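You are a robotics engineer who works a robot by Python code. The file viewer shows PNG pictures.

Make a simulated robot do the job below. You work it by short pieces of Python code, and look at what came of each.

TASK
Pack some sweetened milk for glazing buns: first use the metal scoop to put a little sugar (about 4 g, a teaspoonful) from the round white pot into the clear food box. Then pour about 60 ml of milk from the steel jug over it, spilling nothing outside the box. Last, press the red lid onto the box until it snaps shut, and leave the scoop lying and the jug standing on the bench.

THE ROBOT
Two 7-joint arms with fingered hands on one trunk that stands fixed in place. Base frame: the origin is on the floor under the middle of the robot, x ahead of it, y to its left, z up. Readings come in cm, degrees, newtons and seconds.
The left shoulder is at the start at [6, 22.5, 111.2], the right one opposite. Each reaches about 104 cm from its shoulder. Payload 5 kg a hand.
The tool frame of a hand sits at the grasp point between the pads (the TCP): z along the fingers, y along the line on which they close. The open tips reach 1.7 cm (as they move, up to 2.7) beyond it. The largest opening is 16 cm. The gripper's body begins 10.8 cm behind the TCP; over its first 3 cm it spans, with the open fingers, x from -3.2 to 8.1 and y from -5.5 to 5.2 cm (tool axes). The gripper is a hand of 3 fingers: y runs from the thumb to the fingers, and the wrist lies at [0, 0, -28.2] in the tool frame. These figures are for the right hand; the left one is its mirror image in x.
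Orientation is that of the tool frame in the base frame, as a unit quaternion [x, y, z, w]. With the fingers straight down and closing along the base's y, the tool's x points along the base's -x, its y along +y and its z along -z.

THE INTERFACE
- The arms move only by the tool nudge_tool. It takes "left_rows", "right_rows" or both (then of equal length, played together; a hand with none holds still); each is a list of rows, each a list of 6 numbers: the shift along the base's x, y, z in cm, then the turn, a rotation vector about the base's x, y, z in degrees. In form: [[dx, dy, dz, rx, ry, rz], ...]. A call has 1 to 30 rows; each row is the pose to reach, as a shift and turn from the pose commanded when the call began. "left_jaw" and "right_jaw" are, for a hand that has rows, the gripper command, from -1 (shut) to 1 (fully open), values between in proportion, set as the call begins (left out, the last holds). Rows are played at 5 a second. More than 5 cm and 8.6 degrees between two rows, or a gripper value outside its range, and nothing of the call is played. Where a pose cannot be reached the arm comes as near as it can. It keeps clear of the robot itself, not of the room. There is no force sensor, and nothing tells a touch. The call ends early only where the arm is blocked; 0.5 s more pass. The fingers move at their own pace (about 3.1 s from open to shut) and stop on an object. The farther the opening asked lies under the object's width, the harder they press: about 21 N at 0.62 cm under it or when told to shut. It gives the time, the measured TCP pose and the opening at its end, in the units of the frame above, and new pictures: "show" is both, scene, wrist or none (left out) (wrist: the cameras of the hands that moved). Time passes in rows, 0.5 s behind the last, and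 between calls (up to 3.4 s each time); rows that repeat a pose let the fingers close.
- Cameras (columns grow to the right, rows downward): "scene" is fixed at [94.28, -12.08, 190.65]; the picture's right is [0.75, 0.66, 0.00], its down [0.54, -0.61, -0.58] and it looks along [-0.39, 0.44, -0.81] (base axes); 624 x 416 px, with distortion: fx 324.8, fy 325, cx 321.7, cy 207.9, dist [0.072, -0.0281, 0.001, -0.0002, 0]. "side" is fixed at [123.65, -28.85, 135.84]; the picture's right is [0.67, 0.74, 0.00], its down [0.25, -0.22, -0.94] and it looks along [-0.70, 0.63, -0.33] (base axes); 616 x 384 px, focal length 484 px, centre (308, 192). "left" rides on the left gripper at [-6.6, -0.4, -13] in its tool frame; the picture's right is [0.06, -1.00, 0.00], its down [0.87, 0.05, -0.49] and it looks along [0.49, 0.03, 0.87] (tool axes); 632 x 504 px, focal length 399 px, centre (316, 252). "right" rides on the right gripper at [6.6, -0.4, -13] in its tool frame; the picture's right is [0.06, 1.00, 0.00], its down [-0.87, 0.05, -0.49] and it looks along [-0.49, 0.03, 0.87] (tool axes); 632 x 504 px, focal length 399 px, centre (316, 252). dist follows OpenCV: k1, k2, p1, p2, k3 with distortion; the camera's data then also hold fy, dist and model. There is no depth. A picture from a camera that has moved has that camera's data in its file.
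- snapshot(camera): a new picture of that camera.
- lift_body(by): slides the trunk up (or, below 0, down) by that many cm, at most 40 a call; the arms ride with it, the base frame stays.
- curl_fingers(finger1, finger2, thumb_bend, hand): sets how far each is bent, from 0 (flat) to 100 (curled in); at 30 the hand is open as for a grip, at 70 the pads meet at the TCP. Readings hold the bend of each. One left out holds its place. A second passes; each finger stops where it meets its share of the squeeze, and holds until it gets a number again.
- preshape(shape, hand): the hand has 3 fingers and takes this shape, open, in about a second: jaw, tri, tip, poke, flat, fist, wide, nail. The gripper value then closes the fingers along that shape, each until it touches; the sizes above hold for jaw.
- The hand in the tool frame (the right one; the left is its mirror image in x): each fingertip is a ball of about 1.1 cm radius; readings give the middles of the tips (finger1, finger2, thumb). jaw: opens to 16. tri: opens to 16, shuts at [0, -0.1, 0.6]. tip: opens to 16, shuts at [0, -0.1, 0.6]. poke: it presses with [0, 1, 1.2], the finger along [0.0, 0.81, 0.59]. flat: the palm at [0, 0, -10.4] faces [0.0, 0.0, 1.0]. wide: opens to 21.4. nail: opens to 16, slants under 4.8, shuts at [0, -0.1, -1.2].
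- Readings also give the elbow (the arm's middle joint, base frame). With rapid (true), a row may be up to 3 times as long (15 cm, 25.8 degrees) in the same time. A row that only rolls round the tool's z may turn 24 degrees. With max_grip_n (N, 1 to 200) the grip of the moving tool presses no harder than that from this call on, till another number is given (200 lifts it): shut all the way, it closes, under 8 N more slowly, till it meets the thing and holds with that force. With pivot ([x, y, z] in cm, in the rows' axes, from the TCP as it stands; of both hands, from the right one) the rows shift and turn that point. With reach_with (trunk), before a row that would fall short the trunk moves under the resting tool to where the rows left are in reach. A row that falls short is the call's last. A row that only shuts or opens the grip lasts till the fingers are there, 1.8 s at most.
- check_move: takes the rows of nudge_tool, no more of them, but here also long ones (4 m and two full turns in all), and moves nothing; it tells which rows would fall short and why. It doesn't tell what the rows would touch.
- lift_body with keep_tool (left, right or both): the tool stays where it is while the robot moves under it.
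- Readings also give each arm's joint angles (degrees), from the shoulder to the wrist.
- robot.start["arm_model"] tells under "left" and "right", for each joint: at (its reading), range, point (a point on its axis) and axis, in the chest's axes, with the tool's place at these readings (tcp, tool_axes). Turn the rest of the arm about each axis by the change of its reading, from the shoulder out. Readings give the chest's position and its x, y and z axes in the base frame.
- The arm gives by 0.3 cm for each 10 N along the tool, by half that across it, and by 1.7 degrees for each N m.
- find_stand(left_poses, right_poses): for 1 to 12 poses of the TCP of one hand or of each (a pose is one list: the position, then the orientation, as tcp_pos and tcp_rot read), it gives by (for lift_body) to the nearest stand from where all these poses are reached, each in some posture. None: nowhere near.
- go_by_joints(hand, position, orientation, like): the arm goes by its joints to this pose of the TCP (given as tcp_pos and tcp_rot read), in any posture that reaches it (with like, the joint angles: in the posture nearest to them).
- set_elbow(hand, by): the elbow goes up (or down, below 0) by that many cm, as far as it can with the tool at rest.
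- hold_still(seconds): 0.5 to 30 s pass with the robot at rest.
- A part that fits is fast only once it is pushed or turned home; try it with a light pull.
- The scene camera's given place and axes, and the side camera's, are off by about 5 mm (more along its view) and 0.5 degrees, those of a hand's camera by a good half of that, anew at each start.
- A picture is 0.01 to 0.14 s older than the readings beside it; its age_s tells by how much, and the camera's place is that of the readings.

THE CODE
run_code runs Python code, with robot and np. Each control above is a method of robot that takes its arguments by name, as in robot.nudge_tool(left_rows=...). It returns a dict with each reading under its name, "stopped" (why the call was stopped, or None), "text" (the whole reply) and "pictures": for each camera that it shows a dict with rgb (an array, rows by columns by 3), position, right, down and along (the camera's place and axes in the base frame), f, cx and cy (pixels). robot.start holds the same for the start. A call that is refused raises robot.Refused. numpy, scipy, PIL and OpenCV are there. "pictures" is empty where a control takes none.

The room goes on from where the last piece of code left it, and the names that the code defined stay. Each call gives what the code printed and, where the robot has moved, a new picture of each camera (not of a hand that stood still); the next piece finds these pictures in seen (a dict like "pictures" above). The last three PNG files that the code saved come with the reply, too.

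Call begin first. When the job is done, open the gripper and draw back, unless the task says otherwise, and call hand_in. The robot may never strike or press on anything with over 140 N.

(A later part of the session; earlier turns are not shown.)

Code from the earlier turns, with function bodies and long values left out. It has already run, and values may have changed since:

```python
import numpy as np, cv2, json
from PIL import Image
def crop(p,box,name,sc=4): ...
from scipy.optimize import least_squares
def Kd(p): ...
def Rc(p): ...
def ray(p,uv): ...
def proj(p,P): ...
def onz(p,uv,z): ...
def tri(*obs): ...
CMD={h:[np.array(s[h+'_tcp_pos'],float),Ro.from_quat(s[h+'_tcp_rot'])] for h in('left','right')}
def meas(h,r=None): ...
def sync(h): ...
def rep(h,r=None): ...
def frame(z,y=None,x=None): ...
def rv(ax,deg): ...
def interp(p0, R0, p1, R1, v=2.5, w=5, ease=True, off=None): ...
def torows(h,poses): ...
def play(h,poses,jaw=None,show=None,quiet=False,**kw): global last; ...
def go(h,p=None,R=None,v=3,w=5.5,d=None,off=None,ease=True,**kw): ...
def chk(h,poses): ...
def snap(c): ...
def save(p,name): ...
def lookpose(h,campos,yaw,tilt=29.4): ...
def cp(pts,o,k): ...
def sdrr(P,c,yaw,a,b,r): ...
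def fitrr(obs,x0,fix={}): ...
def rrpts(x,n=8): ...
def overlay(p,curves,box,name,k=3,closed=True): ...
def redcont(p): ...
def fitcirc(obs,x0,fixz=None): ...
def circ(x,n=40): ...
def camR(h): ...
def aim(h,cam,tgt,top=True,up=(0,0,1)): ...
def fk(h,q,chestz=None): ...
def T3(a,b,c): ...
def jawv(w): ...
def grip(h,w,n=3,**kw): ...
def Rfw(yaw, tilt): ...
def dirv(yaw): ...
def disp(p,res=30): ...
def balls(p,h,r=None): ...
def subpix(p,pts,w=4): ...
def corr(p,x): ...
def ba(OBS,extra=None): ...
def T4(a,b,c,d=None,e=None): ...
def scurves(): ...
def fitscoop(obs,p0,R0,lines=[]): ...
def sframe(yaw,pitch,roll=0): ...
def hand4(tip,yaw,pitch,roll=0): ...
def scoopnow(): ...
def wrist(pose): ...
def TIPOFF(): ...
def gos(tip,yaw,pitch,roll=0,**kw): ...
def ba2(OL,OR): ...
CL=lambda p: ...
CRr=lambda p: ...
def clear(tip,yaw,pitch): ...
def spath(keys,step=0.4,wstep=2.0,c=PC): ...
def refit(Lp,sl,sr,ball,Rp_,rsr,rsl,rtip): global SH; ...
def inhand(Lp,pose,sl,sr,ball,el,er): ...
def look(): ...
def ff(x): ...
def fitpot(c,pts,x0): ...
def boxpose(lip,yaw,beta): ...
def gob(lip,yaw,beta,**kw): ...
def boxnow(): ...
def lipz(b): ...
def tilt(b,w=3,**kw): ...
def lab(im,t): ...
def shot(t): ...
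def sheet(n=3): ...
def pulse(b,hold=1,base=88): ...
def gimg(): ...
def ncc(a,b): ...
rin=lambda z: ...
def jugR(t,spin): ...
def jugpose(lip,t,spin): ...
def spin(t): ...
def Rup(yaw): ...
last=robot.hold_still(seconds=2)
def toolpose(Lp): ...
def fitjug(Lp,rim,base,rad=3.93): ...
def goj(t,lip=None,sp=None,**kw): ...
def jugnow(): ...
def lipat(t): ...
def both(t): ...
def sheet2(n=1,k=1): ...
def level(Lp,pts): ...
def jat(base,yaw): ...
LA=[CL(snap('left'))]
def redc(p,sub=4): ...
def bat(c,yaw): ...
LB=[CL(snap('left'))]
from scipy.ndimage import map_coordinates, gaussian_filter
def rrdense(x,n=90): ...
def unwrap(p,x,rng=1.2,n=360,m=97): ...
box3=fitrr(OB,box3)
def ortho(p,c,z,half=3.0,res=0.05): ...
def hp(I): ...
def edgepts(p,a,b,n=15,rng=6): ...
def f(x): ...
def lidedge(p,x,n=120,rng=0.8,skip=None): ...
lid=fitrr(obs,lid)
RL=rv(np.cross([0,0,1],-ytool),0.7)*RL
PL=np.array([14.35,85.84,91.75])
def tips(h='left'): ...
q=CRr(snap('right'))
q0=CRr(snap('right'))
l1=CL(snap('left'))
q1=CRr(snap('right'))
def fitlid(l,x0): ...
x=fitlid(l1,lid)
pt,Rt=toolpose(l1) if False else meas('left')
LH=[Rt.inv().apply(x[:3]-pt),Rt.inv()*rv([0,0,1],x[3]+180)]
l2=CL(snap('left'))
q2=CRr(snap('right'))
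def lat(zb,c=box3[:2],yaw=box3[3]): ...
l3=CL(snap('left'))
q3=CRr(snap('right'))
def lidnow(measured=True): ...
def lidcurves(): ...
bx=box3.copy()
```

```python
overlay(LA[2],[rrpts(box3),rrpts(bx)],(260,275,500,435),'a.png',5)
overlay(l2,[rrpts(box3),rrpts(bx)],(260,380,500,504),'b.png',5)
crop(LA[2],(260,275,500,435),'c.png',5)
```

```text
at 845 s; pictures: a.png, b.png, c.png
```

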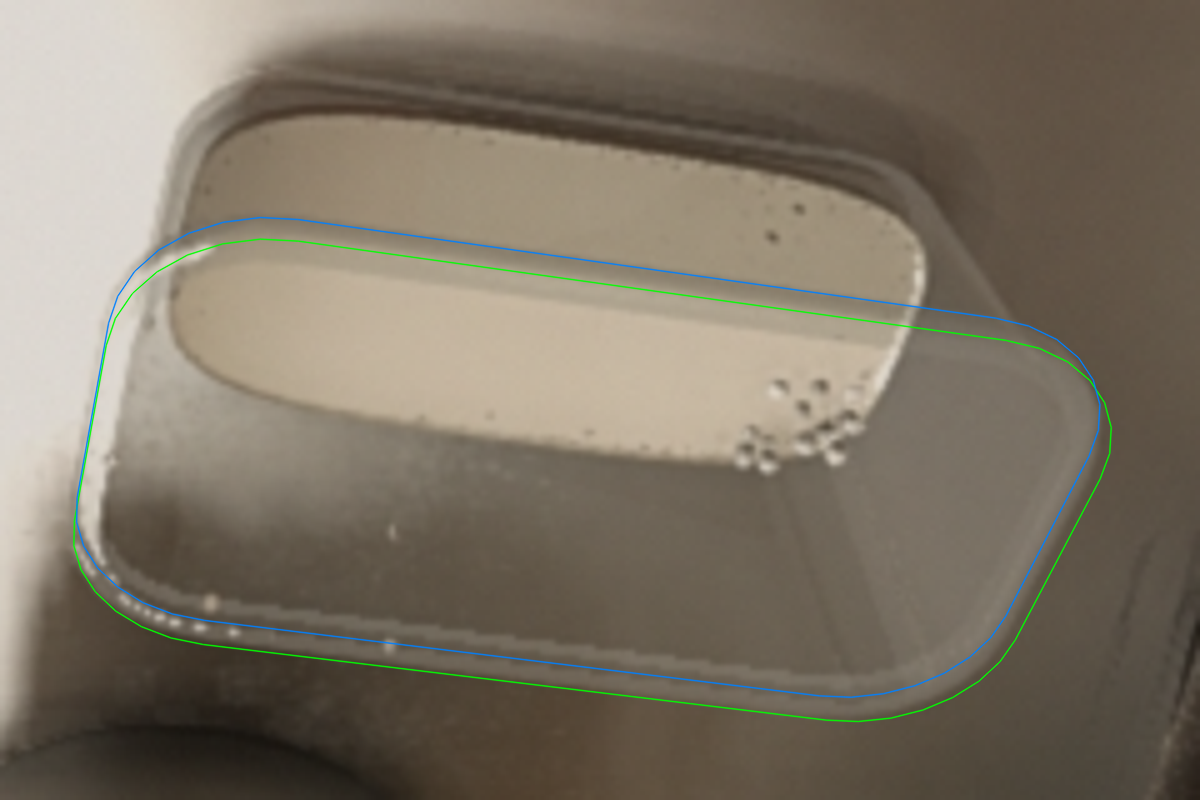

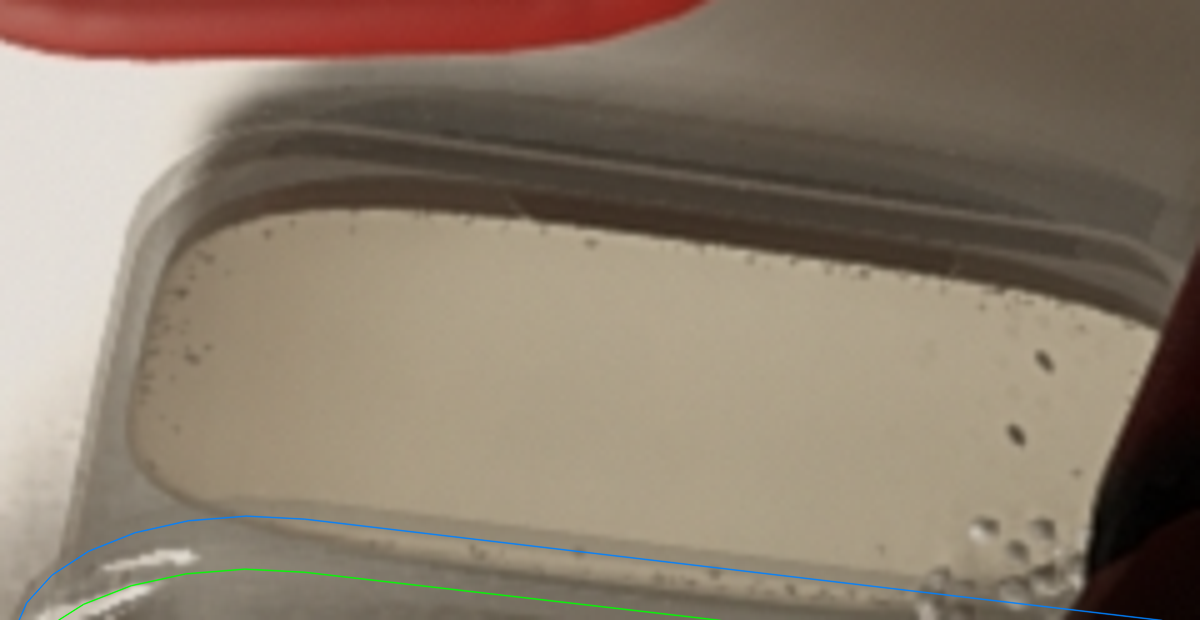

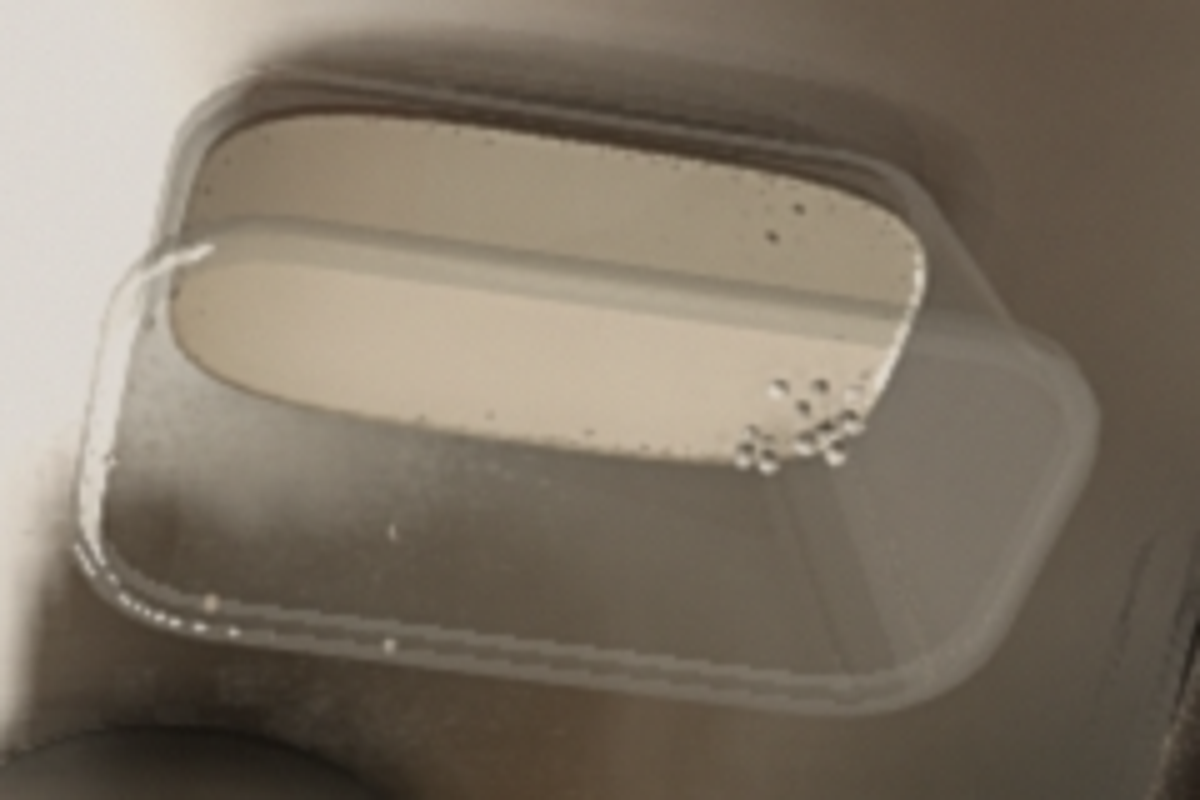

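```python
def cc(pt,off,k): return (np.array(pt)+0.5)/k-0.5+off
F={'A':[(523,1023),(475,916),(475,861),(206,548),(387,184),(109,461)],
   'B':[(711,893),(603,820),(602,777),(329,666),(233,314),(210,602)],
   'C':[(731,702),(614,683),(619,653),(471,673),(238,478),(389,645)],
   'D':[(447,978),(416,883),(417,817),(228,457),(464,189),None],
   'E':[(359,973),(353,889),(356,832),(215,406),(545,201),None],
   'F':[(354,433),(291,453),None,None,(587,628),None]}
VW=LB+[LA[2]];OF=[((150,80),3),((170,20),3),((170,0),3),((130,40),3),((170,20),3),((260,275),5)]
PT={}
for n,pts in F.items():
    ob=[(p,cc(pt,*o)) for p,pt,o in zip(VW,pts,OF) if pt is not None]
    f=lambda X:np.concatenate([proj(p,X[None])[0]-uv for p,uv in ob])
    r=least_squares(f,np.array([25,73,95.]));PT[n]=r.x
    print(n,r.x,'box frame',rv([0,0,1],-box3[3]).apply(r.x-[box3[0],box3[1],0]),'res',np.round(r.fun,1),'in q',(proj(q,r.x[None])[0]-[205,215]+0.5)*6-0.5)
overlay(q,[v[None] for v in PT.values()],(205,215,425,325),'a.png',6)
```

```text
A [23.41 71.73 96.18] box frame [-7.59 -0.45 96.18] res [ 1.6  0.7 -0.  -0.3  0.1  1.2  2.1  0.6  2.3 -1.5  1.5 -0.1] in q [223.94 269.21]
B [26.86 70.14 96.03] box frame [-5.46 -3.59 96.03] res [ 0.9  1.2  0.3 -0.5  0.4  0.9  2.   0.1  1.9 -1.1  1.3  0.2] in q [341.46 363.82]
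C [29.81 71.49 96.1 ] box frame [-2.24 -3.95 96.1 ] res [ 0.8  1.5  0.3 -0.2  0.6  1.1  2.   0.3  1.6 -0.9  1.9 -0.3] in q [564.48 378.74]
D [23.   73.14 94.57] box frame [-7.22  0.97 94.57] res [ 1.4  0.6  0.  -0.5  0.1  0.8  2.1  0.7  2.5 -1. ] in q [260.01 330.29]
E [22.42 74.51 95.46] box frame [-7.01  2.45 95.46] res [ 1.5  0.5  0.1 -0.3  0.3  1.   1.9  0.4  2.5 -0.7] in q [284.19 248.18]
F [30.87 80.85 92.44] box frame [ 3.5   3.52 92.44] res [ 0.8  0.6  0.1 -0.2  1.   0.4] in q [881.27 410.94]
at 845 s; pictures: a.png
```

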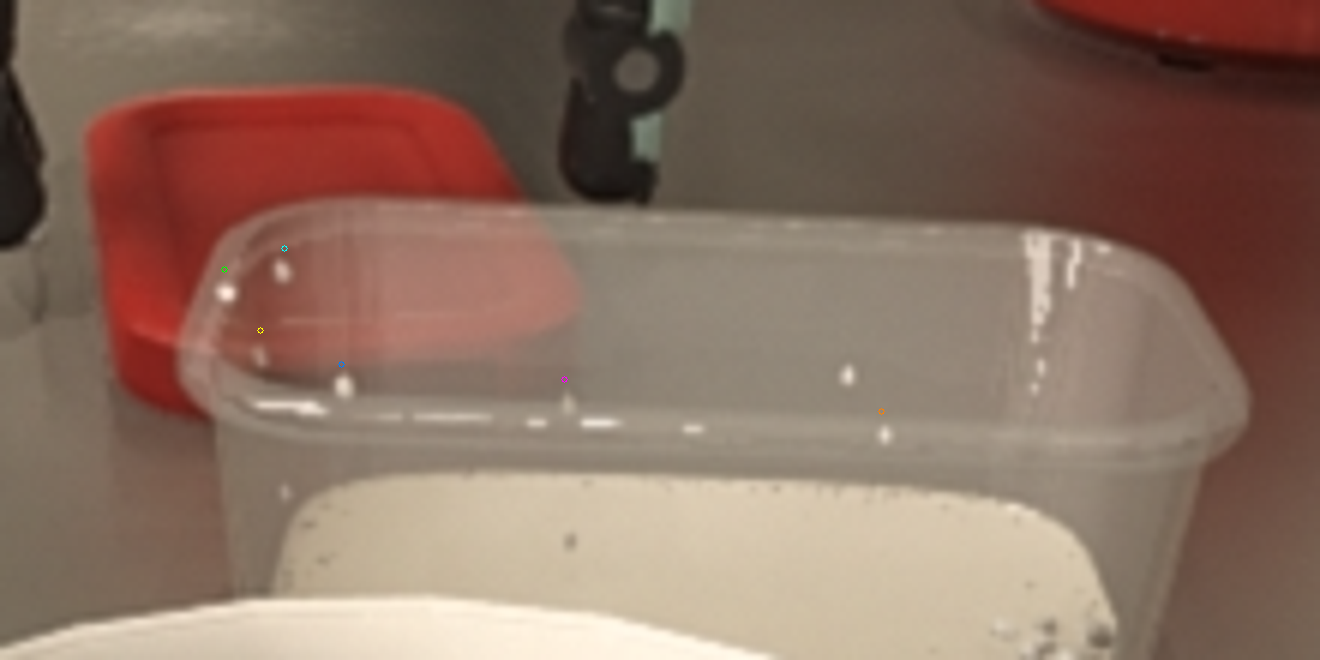

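```python
CT=box3[:2]+[-0.05,0.07]
ims=[]
def lidshift(l):
    # pose of lid in hand against the first picture, from its outline
    pt,Rt=toolpose(l);c=pt+Rt.apply(LH[0]);R=Rt*LH[1]
    x=np.array([c[0],c[1],c[2],R.as_euler('zyx',degrees=True)[0],8.47,4.86,2.94])
    e=lidedge(l,x,rng=0.5);y=fitrr([(l,e)],x,dict(a=8.47,b=4.86,r=2.94));print('   lid - expected',np.round(y[:4]-x[:4],2))
def step(z):
    go('left',*lat(z,CT),v=0.25)
    l=CL(snap('left'));q=CRr(snap('right'));lidshift(l)
    ims.append(lab(cv2.resize(q['rgb'][215:325,215:435],(770,385),interpolation=cv2.INTER_CUBIC),z));return l,q
for z in (96.5,96.0,95.7,95.4): l,q=step(z)
sheet2(2,1)
```

```text
left t 847.5 pos [29.63 76.18 98.43] err [0.02 0.01 0.1 ] rerr [-0.18  0.08  0.17] open 9.19 J [-72.2, -65.8, -70.3, 87.5, 142.1, -131.5, -28.2] elb [-1.65, 61.86, 117.99] chest 113.44 stop None
{'cx': 29.6, 'cy': 76.07, 'z': 98.09, 'yaw': 31.2, 'a': 8.47, 'b': 4.86, 'r': 2.94} rms 0.025
   lid - expected [-0.44 -0.15 -0.15  0.19]
left t 848.4 pos [29.53 76.02 97.93] err [-0.08 -0.15  0.1 ] rerr [-0.18  0.08  0.17] open 9.19 J [-72.2, -66.3, -70.4, 87.7, 141.4, -131.2, -28.4] elb [-1.43, 62.07, 117.86] chest 113.44 stop None
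{'cx': 29.62, 'cy': 76.12, 'z': 97.57, 'yaw': 31.36, 'a': 8.47, 'b': 4.86, 'r': 2.94} rms 0.026
   lid - expected [-0.45 -0.17 -0.14  0.2 ]
left t 849.3 pos [29.66 76.17 97.79] err [0.05 0.   0.26] rerr [-0.18  0.08  0.28] open 9.19 J [-72.3, -66.5, -70.5, 87.8, 141.1, -131.1, -28.5] elb [-1.96, 61.88, 117.38] chest 113.45 stop None
{'cx': 29.6, 'cy': 76.08, 'z': 97.49, 'yaw': 31.3, 'a': 8.47, 'b': 4.86, 'r': 2.94} rms 0.023
   lid - expected [-0.43 -0.15 -0.11  0.22]
left t 850.0 pos [29.68 76.17 97.61] err [0.07 0.   0.38] rerr [-0.29  0.05  0.28] open 9.2 J [-72.2, -66.7, -70.5, 87.8, 140.9, -130.9, -28.6] elb [-1.62, 61.88, 117.41] chest 113.45 stop None
{'cx': 29.58, 'cy': 76.1, 'z': 97.36, 'yaw': 31.29, 'a': 8.47, 'b': 4.86, 'r': 2.94} rms 0.022
   lid - expected [-0.41 -0.13 -0.01  0.24]
at 850 s; pictures: scene, left, side, a.png
```

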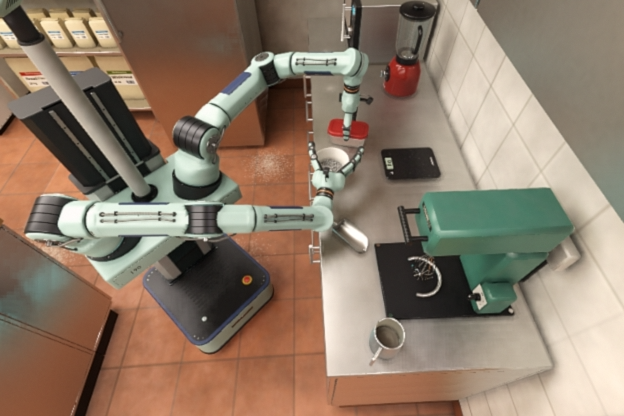

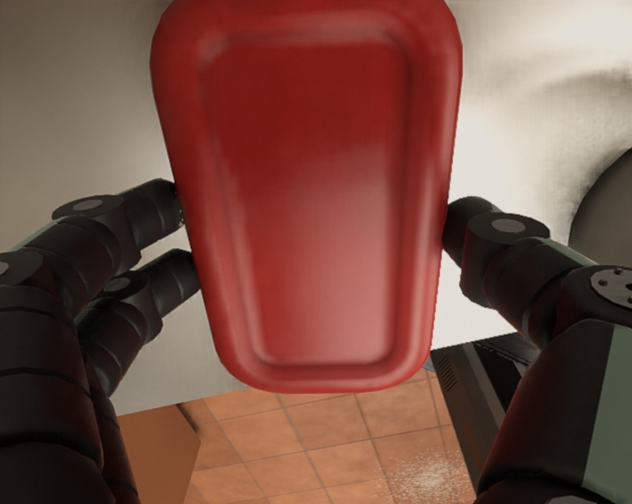

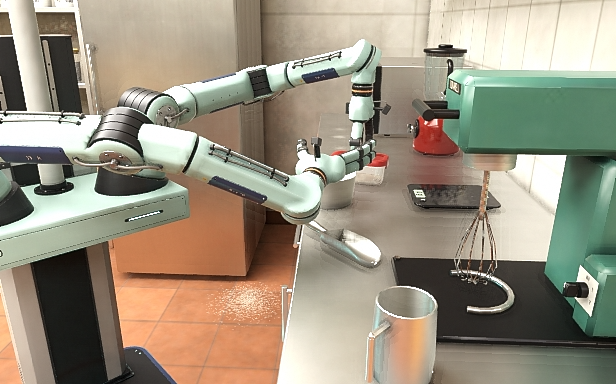

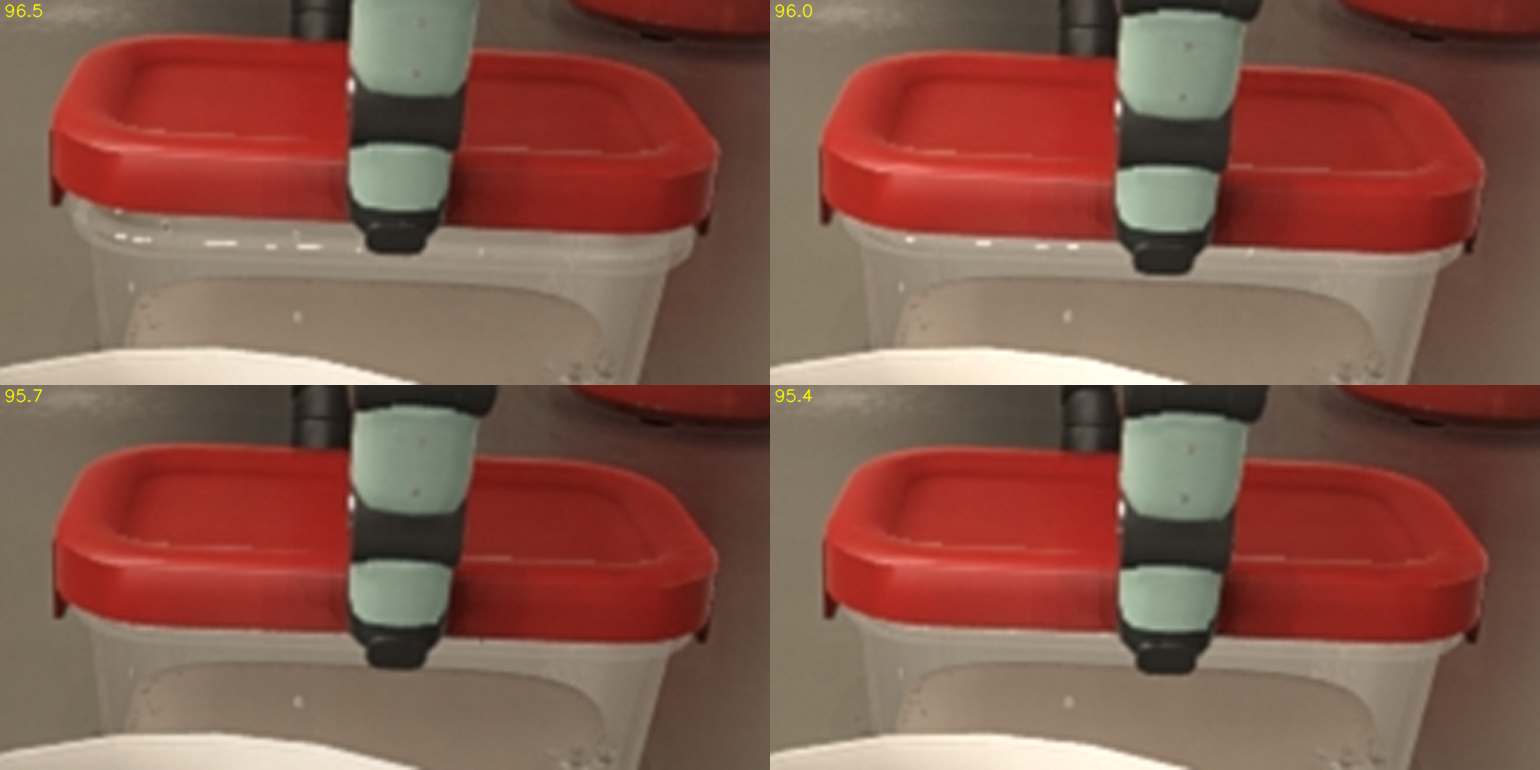

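```python
go('left',*lat(95.75,CT),v=0.25)
grip('left',10.0,3)
grip('left',12,2)
go('left',np.array([29.7,76.03,107])+2*dirv(31),Rfw(31,0),v=1.5)
robot.hold_still(seconds=0.5)
l5=CL(snap('left'));q5=CRr(snap('right'))
x=np.array([29.65,76.05,97.3,31.1,8.47,4.86,2.94])
e=lidedge(l5,x);lid2=fitrr([(l5,e)],x,dict(a=8.47,b=4.86,r=2.94))
fitrr([(l5,e)],x,dict(z=97.25,a=8.47,b=4.86,r=2.94))
crop(q5,(215,215,435,345),'a.png',6)
```

```text
left t 851.1 pos [29.68 76.04 97.72] err [ 0.07 -0.13  0.14] rerr [-0.21  0.19  0.17] open 9.19 J [-72.2, -66.4, -70.7, 88.0, 141.1, -130.8, -28.5] elb [-1.49, 62.11, 117.35] chest 113.44 stop None
left t 852.6 pos [29.66 76.06 97.7 ] err [ 0.05 -0.11  0.12] rerr [-0.18  0.08  0.28] open 9.94 J [-72.2, -66.4, -70.7, 87.9, 141.1, -130.8, -28.5] elb [-1.49, 62.11, 117.35] chest 113.45 stop None
left t 854.0 pos [29.66 76.06 97.7 ] err [ 0.05 -0.11  0.12] rerr [-0.18  0.08  0.13] open 11.59 J [-72.2, -66.4, -70.7, 87.9, 141.1, -130.8, -28.5] elb [-1.49, 62.11, 117.35] chest 113.45 stop None
left t 856.4 pos [ 31.36  77.1  107.12] err [-0.05  0.04  0.12] rerr [-0.17  0.19 -0.04] open 11.59 J [-76.1, -56.2, -70.9, 76.8, 152.4, -136.2, -29.5] elb [1.86, 61.12, 124.39] chest 113.5 stop None
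{'cx': 29.73, 'cy': 75.98, 'z': 96.33, 'yaw': 31.17, 'a': 8.47, 'b': 4.86, 'r': 2.94} rms 0.053
{'cx': 29.76, 'cy': 75.99, 'z': 97.25, 'yaw': 30.91, 'a': 8.47, 'b': 4.86, 'r': 2.94} rms 0.202
at 857 s; pictures: scene, left, side, a.png
```

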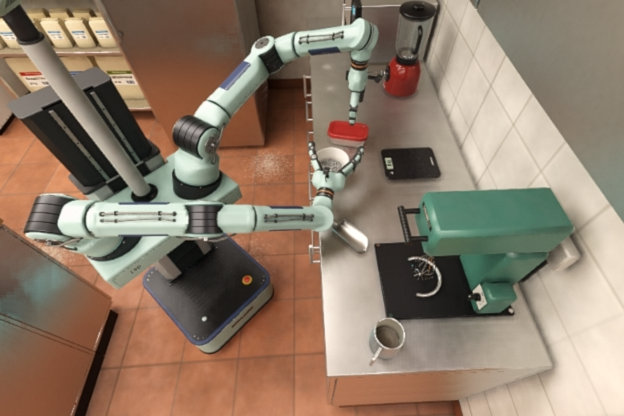

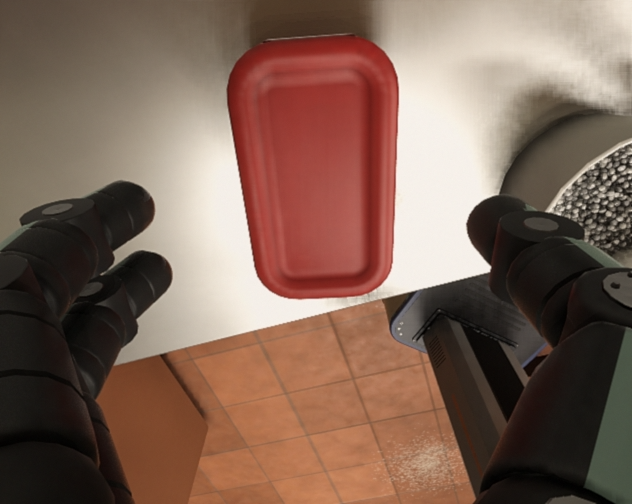

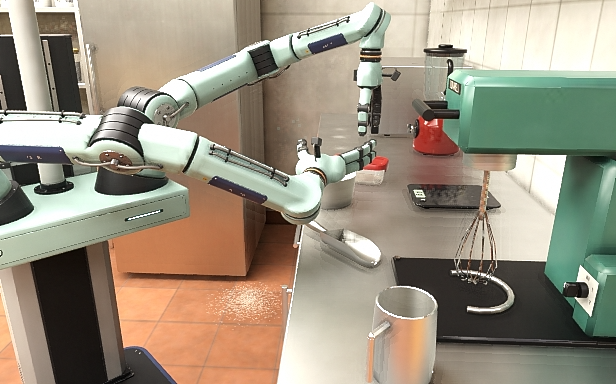

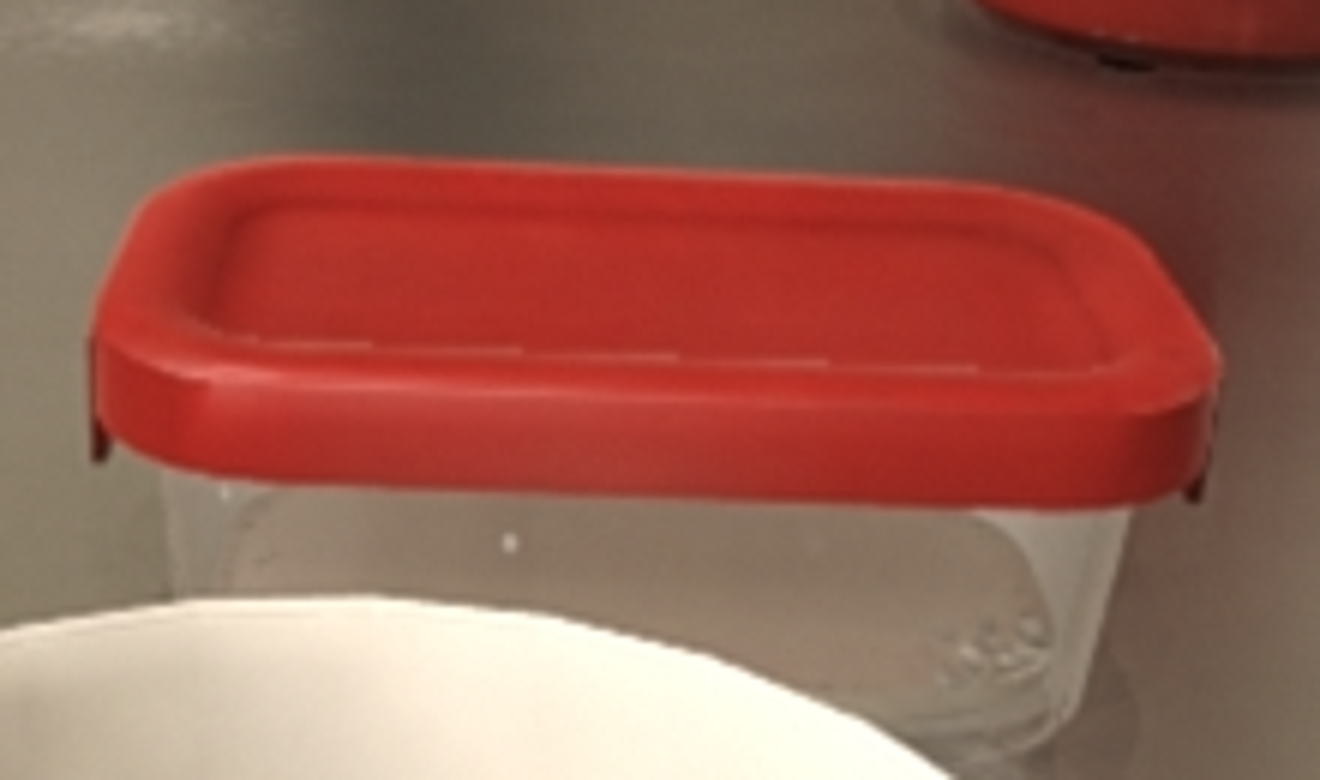

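```python
PC=np.array([29.67,76.07]);RV=Rfw(31,0)
def lidh(q):
    # heights of the skirt's lower edge on the near side, left and right of the fingers
    im=q['rgb'].astype(float);s=im[...,0]-im[...,1];out=[]
    for a in (-5,-3.5,3.5,5):
        zs=np.arange(93.8,96.0,0.01);P=rv([0,0,1],31.1).apply([a,-4.86,0])+[29.72,76.0,0]+zs[:,None]*[0,0,1];vs=0
        for da in (-0.3,0,0.3):
            uv=proj(q,P+da*dirv(31.1));vs=vs+map_coordinates(s,[uv[:,1],uv[:,0]],order=1)
        out.append(zs[np.argmax(vs>0.5*(vs[:20].mean()+vs.max()*0.9))])
    return np.round(out,2)
print('rest',lidh(q5))
grip('left',0,8,max_grip_n=200)
go('left',[PC[0],PC[1],99.2],RV,v=1.5)
print(last['left_fingertips'],tips())
ims=[]
def press(z):
    go('left',[PC[0],PC[1],z],RV,v=0.2)
    q=CRr(snap('right'));p,R=meas('left')
    print('   z',z,'F~',round((p[2]-z-0.1)/0.03),'tips',np.round(tips()[:,2],2),last['left_fingertips'],'lid',lidh(q))
    ims.append(lab(cv2.resize(q['rgb'][205:325,215:435],(770,420),interpolation=cv2.INTER_CUBIC),z));return q
for z in (98.4,98.0,97.6,97.2): q=press(z)
sheet2(2,1)
```

```text
rest [94.77 94.77 94.79 94.83]
left t 863.1 pos [ 31.35  77.12 107.09] err [-0.06  0.06  0.09] rerr [-0.17  0.19 -0.04] open 0.01 J [-76.0, -56.2, -70.9, 76.9, 152.3, -136.2, -29.5] elb [1.86, 61.12, 124.39] chest 113.5 stop None
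left t 865.4 pos [29.71 76.06 99.36] err [ 0.04 -0.01  0.16] rerr [-0.17  0.19 -0.04] open 0.01 J [-72.2, -65.1, -70.1, 86.9, 143.1, -131.6, -28.9] elb [-1.72, 61.94, 118.44] chest 113.55 stop None
[[-1.52, 0.34, 0.53], [1.54, 0.36, 0.51], [-0.04, -0.59, 0.29]] [[30.84 77.13 98.82]
 [28.2  75.57 98.86]
 [30.05 75.57 99.07]]
left t 867.0 pos [29.69 76.01 98.52] err [ 0.02 -0.06  0.12] rerr [-0.17  0.19 -0.04] open 0.01 J [-72.1, -66.0, -70.3, 87.5, 142.1, -131.1, -29.0] elb [-1.47, 61.85, 118.08] chest 113.55 stop None
   z 98.4 F~ 1 tips [97.98 98.02 98.23] [[-1.52, 0.34, 0.53], [1.54, 0.36, 0.51], [-0.04, -0.59, 0.29]] lid [94.78 94.78 94.79 94.84]
left t 867.8 pos [29.82 75.98 98.16] err [ 0.15 -0.09  0.16] rerr [-0.17  0.19 -0.04] open 0.01 J [-72.2, -66.3, -70.5, 87.6, 141.6, -130.8, -29.1] elb [-1.68, 62.06, 117.73] chest 113.55 stop None
   z 98.0 F~ 2 tips [97.62 97.66 97.87] [[-1.52, 0.34, 0.53], [1.54, 0.36, 0.51], [-0.04, -0.59, 0.29]] lid [94.76 94.76 94.78 94.82]
left t 868.5 pos [29.81 76.03 98.03] err [ 0.14 -0.04  0.43] rerr [ 0.08  0.14 -0.04] open 0.01 J [-72.1, -66.6, -70.4, 87.8, 141.2, -130.6, -29.2] elb [-1.68, 61.81, 117.89] chest 113.62 stop None
   z 97.6 F~ 11 tips [97.5  97.52 97.86] [[-1.52, 0.34, 0.53], [1.54, 0.36, 0.51], [0.01, -0.61, 0.17]] lid [94.77 94.78 94.79 94.82]
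left t 869.2 pos [29.81 76.04 98.01] err [ 0.14 -0.03  0.81] rerr [ 0.14 -0.08  0.1 ] open 0.01 J [-72.1, -66.8, -70.3, 87.9, 140.9, -130.4, -29.4] elb [-1.72, 62.15, 117.36] chest 113.74 stop None
   z 97.2 F~ 24 tips [97.48 97.62 97.84] [[-1.52, 0.34, 0.53], [1.61, 0.3, 0.39], [0.01, -0.61, 0.17]] lid [94.76 94.77 94.78 94.8 ]
at 869 s; pictures: scene, left, side, a.png
```

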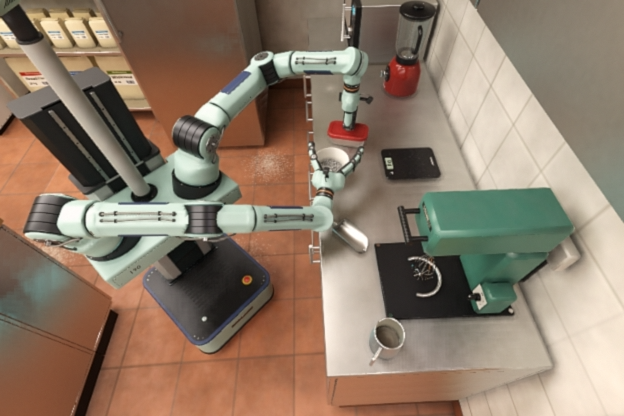

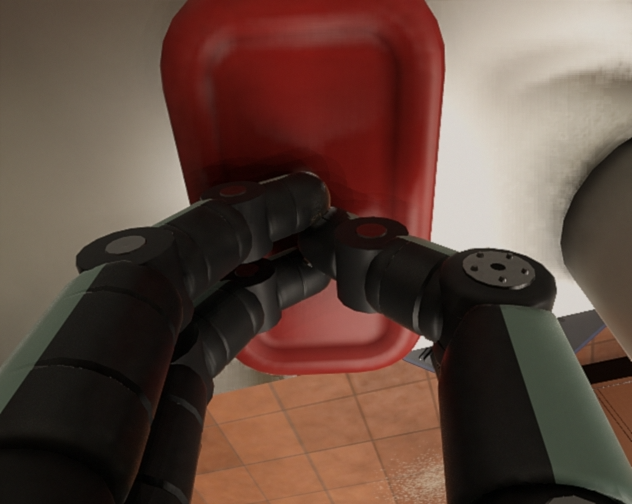

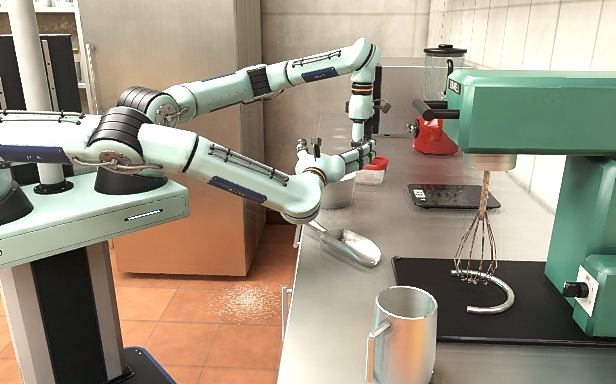

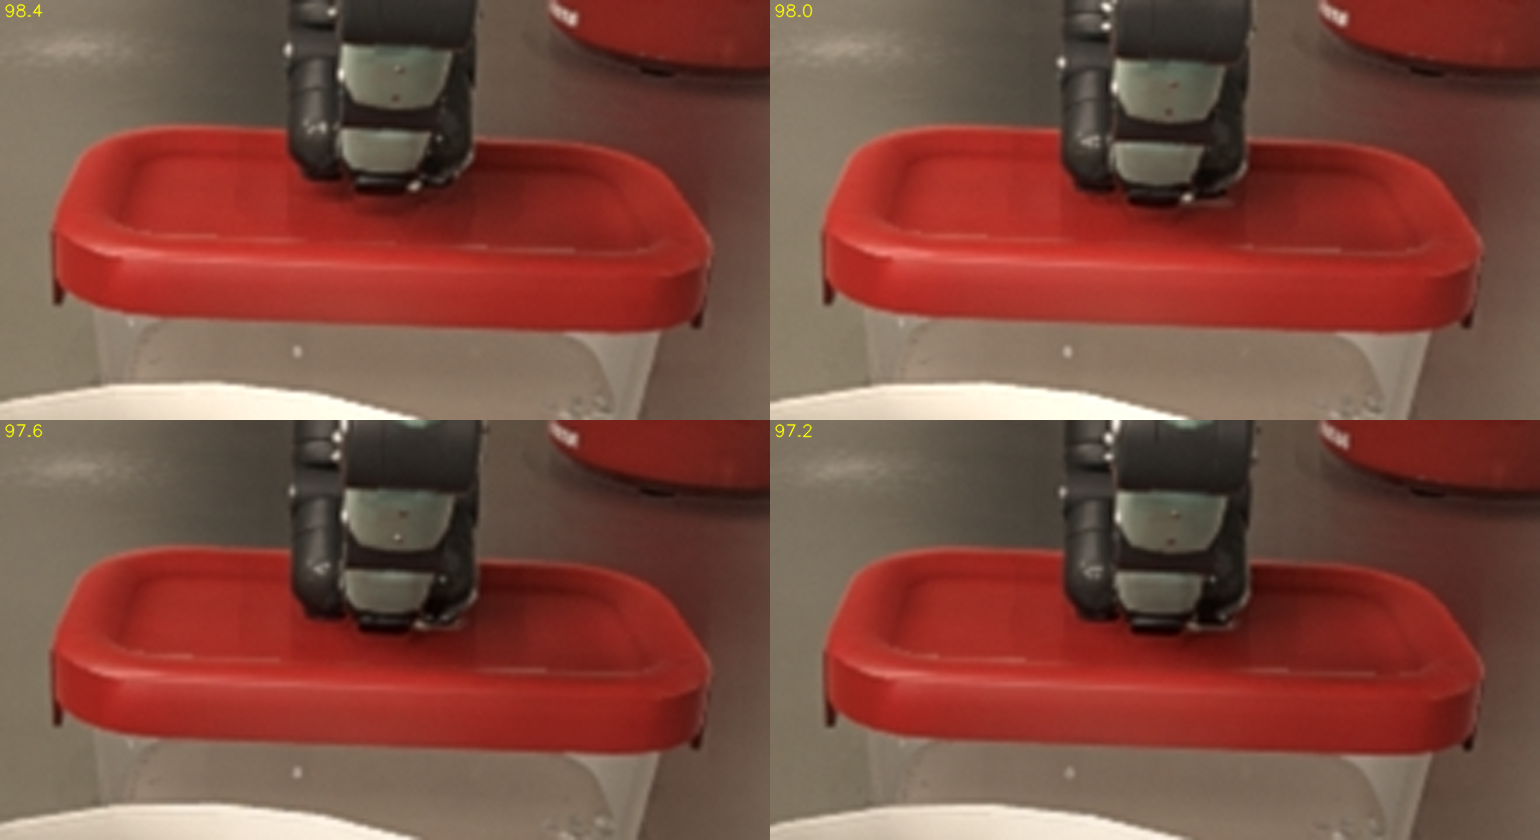

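```python
def press(z):
    global last
    poses=interp(CMD['left'][0],CMD['left'][1],np.array([PC[0],PC[1],z]),RV,0.2,2,True,None)
    last=robot.nudge_tool(left_rows=torows('left',poses));CMD['left']=[np.array([PC[0],PC[1],z]),RV]
    q=CRr(snap('right'));p,R=meas('left');h=lidh(q)
    print('z',z,'meas',p,'F~',round((p[2]-z-0.1)/0.03),last['left_fingertips'],'lid',h,'stop',last['stopped'])
    ims.append(lab(cv2.resize(q['rgb'][205:325,215:435],(770,420),interpolation=cv2.INTER_CUBIC),z));return h
ims=[]
for z in (96.9,96.6,96.3):
    h=press(z)
    if last['stopped'] or h.mean()<94.66: break
sheet2(2,1)
```

```text
z 96.9 meas [29.82 76.03 98.  ] F~ 33 [[-1.49, 0.31, 0.37], [1.61, 0.3, 0.39], [0.01, -0.61, 0.17]] lid [94.76 94.77 94.77 94.8 ] stop None
z 96.6 meas [29.81 76.03 97.99] F~ 43 [[-1.49, 0.31, 0.37], [1.61, 0.3, 0.39], [0.01, -0.61, 0.17]] lid [94.9  94.91 94.92 94.96] stop None
z 96.3 meas [29.85 75.98 98.01] F~ 54 [[-1.49, 0.31, 0.37], [1.61, 0.3, 0.39], [0.01, -0.61, 0.17]] lid [94.92 94.91 94.93 94.95] stop None
at 871 s; pictures: scene, side, a.png
```

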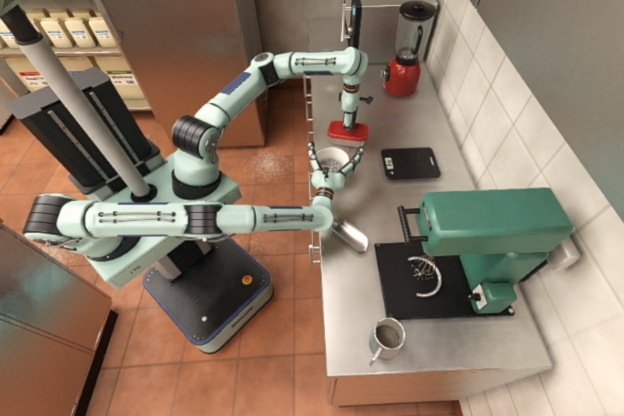

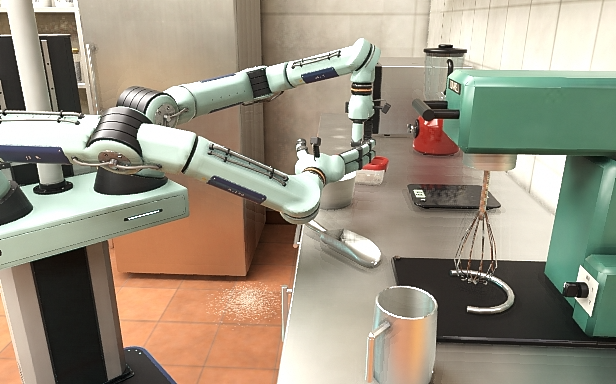

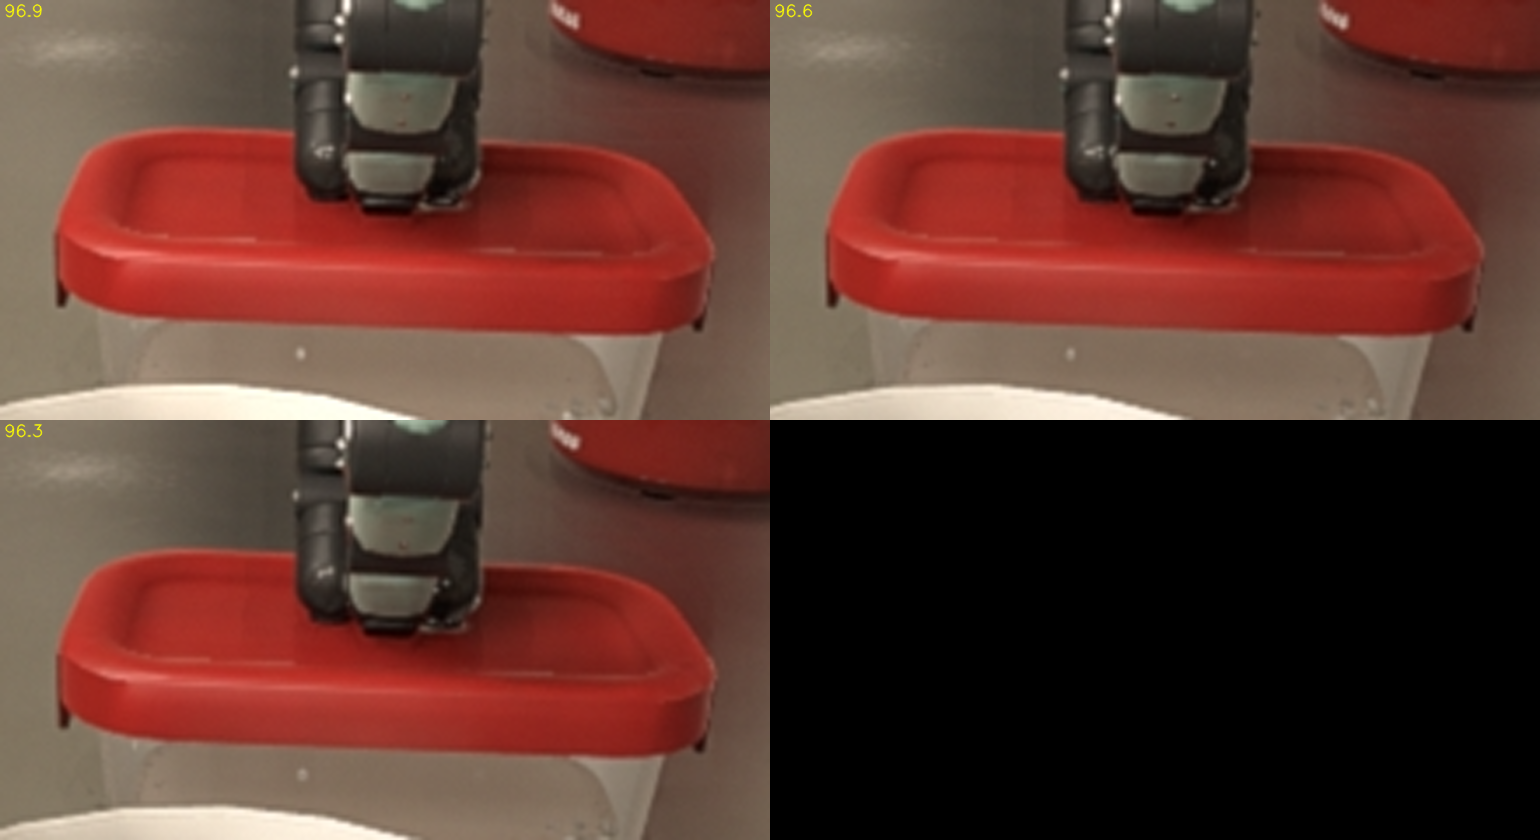

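```python
for z in (97.2,98.0): press(z)
go('left',[PC[0],PC[1],101],RV,v=1)
grip('left',11.2,8)
l6=CL(snap('left'))
x=np.array([29.7,76.0,96.3,31.1,8.47,4.86,2.94])
lid2=fitrr([(l6,lidedge(l6,x))],x,dict(a=8.47,b=4.86,r=2.94))
pG,RG=lat(95.0-0.5,lid2[:2]+[-0.04,0.06],lid2[3])
go('left',pG,RG,v=1)
print(tips())
grip('left',0,6,max_grip_n=7)
print(tips())
qa=CRr(snap('right'))
go('left',pG+[0,0,0.7],RG,v=0.2)
robot.hold_still(seconds=1)
qb=CRr(snap('right'))
Image.fromarray(np.hstack([qa['rgb'][205:355,215:435],qb['rgb'][205:355,215:435]])).resize((1540,525),Image.BICUBIC).save('a.png')
```

```text
z 97.2 meas [29.85 76.   98.02] F~ 24 [[-1.49, 0.31, 0.37], [1.61, 0.3, 0.39], [0.01, -0.61, 0.17]] lid [94.99 95.   95.02 95.06] stop None
z 98.0 meas [29.64 76.04 98.23] F~ 4 [[-1.49, 0.31, 0.37], [1.61, 0.3, 0.39], [0.01, -0.61, 0.17]] lid [94.99 94.99 95.   95.04] stop None
left t 875.9 pos [ 29.71  76.13 101.08] err [0.04 0.06 0.08] rerr [ 0.    0.   -0.04] open 0.01 J [-72.0, -62.9, -69.6, 85.8, 145.7, -132.3, -28.9] elb [-1.52, 61.55, 120.0] chest 113.45 stop None
left t 882.5 pos [ 29.71  76.12 101.08] err [0.04 0.05 0.08] rerr [ 0.    0.   -0.04] open 10.65 J [-72.0, -62.9, -69.6, 85.8, 145.6, -132.3, -28.9] elb [-1.52, 61.55, 120.0] chest 113.45 stop None
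{'cx': 29.66, 'cy': 76.04, 'z': 96.46, 'yaw': 31.2, 'a': 8.47, 'b': 4.86, 'r': 2.94} rms 0.017
left t 884.5 pos [29.61 75.92 96.54] err [ 0.02 -0.24  0.21] rerr [-0.12 -0.14  0.14] open 10.65 J [-72.2, -68.5, -70.4, 88.8, 139.2, -130.8, -28.3] elb [-1.93, 61.96, 116.31] chest 113.69 stop None
[[27.51 82.29 95.99]
 [24.77 80.77 96.01]
 [33.18 70.29 95.96]]
left t 887.0 pos [29.62 75.91 96.54] err [ 0.03 -0.25  0.21] rerr [-0.12 -0.14  0.14] open 8.99 J [-72.2, -68.5, -70.4, 88.9, 139.2, -130.8, -28.3] elb [-1.93, 61.96, 116.31] chest 113.69 stop None
[[28.16 81.23 95.95]
 [25.56 79.62 95.95]
 [32.95 70.51 96.06]]
left t 888.6 pos [29.64 76.21 97.25] err [0.05 0.05 0.22] rerr [-0.12 -0.14  0.14] open 8.99 J [-72.1, -67.6, -70.4, 88.3, 140.1, -130.9, -28.5] elb [-1.7, 62.06, 116.99] chest 113.69 stop None
at 890 s; pictures: scene, left, side, a.png
```

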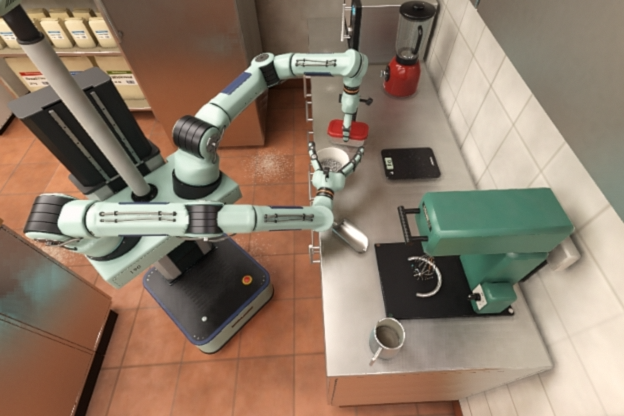

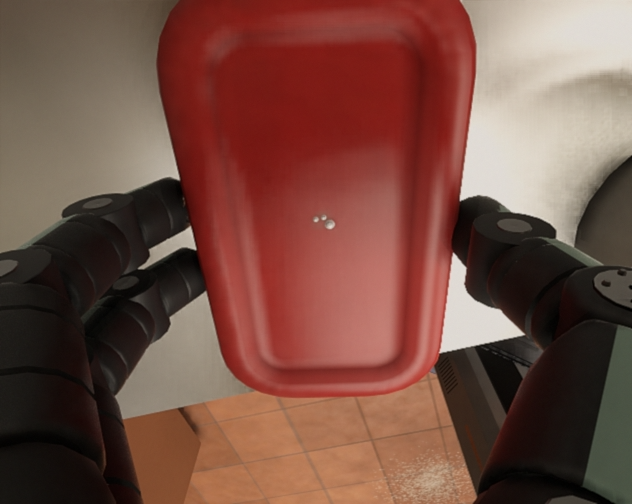

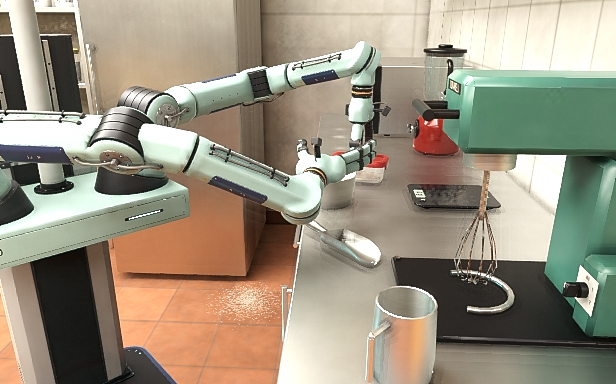

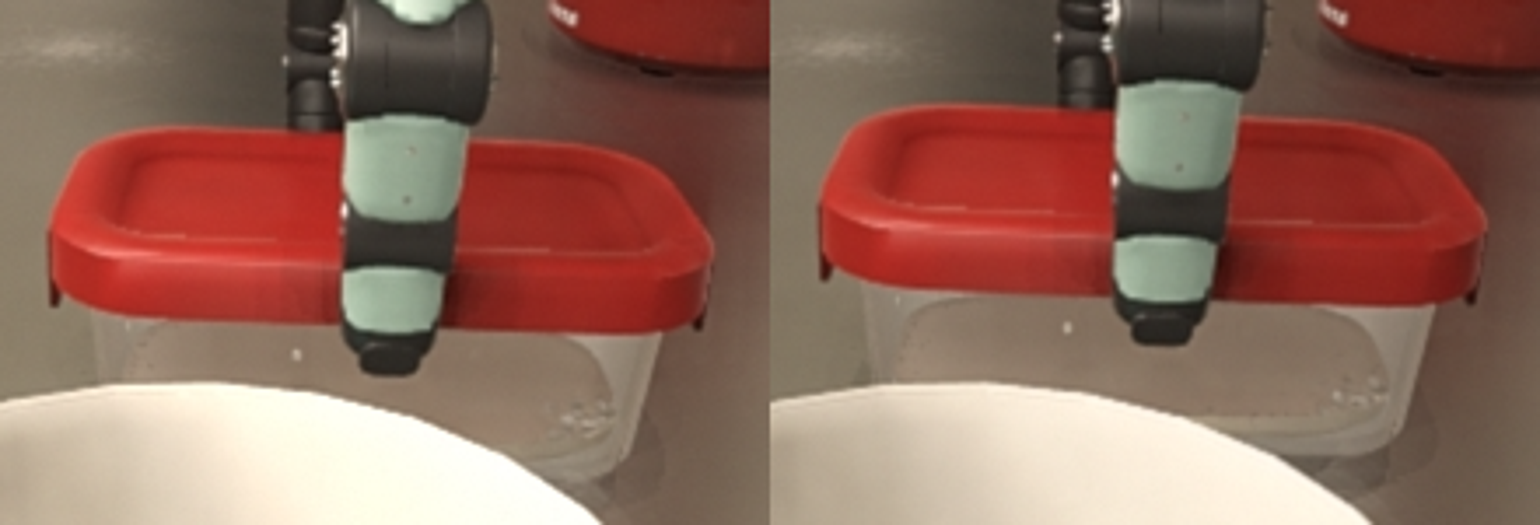

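```python
go('left',pG+[0,0,-0.05],RG,v=0.2)
grip('left',10.2,3)
go('left',pG+[0,0,0.25],RG,v=0.2)
grip('left',0,8,max_grip_n=3)
print(last['left_fingertips'],tips())
qa=CRr(snap('right'))
go('left',pG+[0,0,0.85],RG,v=0.2)
robot.hold_still(seconds=1)
qb=CRr(snap('right'))
Image.fromarray(np.hstack([qa['rgb'][205:355,215:435],qb['rgb'][205:355,215:435]])).resize((1540,525),Image.BICUBIC).save('a.png')
```

```text
left t 890.9 pos [29.58 76.17 96.44] err [-0.01  0.01  0.16] rerr [-0.04 -0.    0.14] open 8.99 J [-72.1, -68.3, -70.7, 88.8, 139.1, -130.4, -28.6] elb [-1.79, 62.16, 116.53] chest 113.7 stop None
left t 892.8 pos [29.72 76.09 96.28] err [ 0.13 -0.07 -0.  ] rerr [-0.12 -0.14  0.14] open 10.31 J [-72.1, -68.4, -70.7, 88.8, 138.9, -130.3, -28.7] elb [-1.74, 61.75, 116.21] chest 113.69 stop None
left t 893.9 pos [29.59 76.11 96.8 ] err [ 0.   -0.05  0.22] rerr [-0.12 -0.14  0.14] open 10.24 J [-72.1, -67.9, -70.7, 88.5, 139.4, -130.3, -28.8] elb [-1.62, 61.84, 116.67] chest 113.69 stop None
left t 896.3 pos [29.59 76.12 96.79] err [ 0.   -0.04  0.21] rerr [-0.12 -0.14  0.14] open 9.44 J [-72.1, -67.9, -70.7, 88.5, 139.4, -130.3, -28.8] elb [-1.94, 62.19, 116.66] chest 113.69 stop None
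[[-1.45, 5.7, 0.58], [1.51, 5.71, 0.65], [-0.02, -5.97, 0.48]] [[27.84 81.74 96.26]
 [25.31 80.2  96.19]
 [32.73 71.05 96.26]]
left t 897.7 pos [29.77 76.22 97.33] err [0.18 0.06 0.15] rerr [-0.12 -0.14  0.14] open 9.44 J [-72.0, -67.2, -70.7, 88.3, 140.1, -130.3, -28.9] elb [-1.77, 61.97, 117.37] chest 113.69 stop None
at 899 s; pictures: scene, left, side, a.png
```

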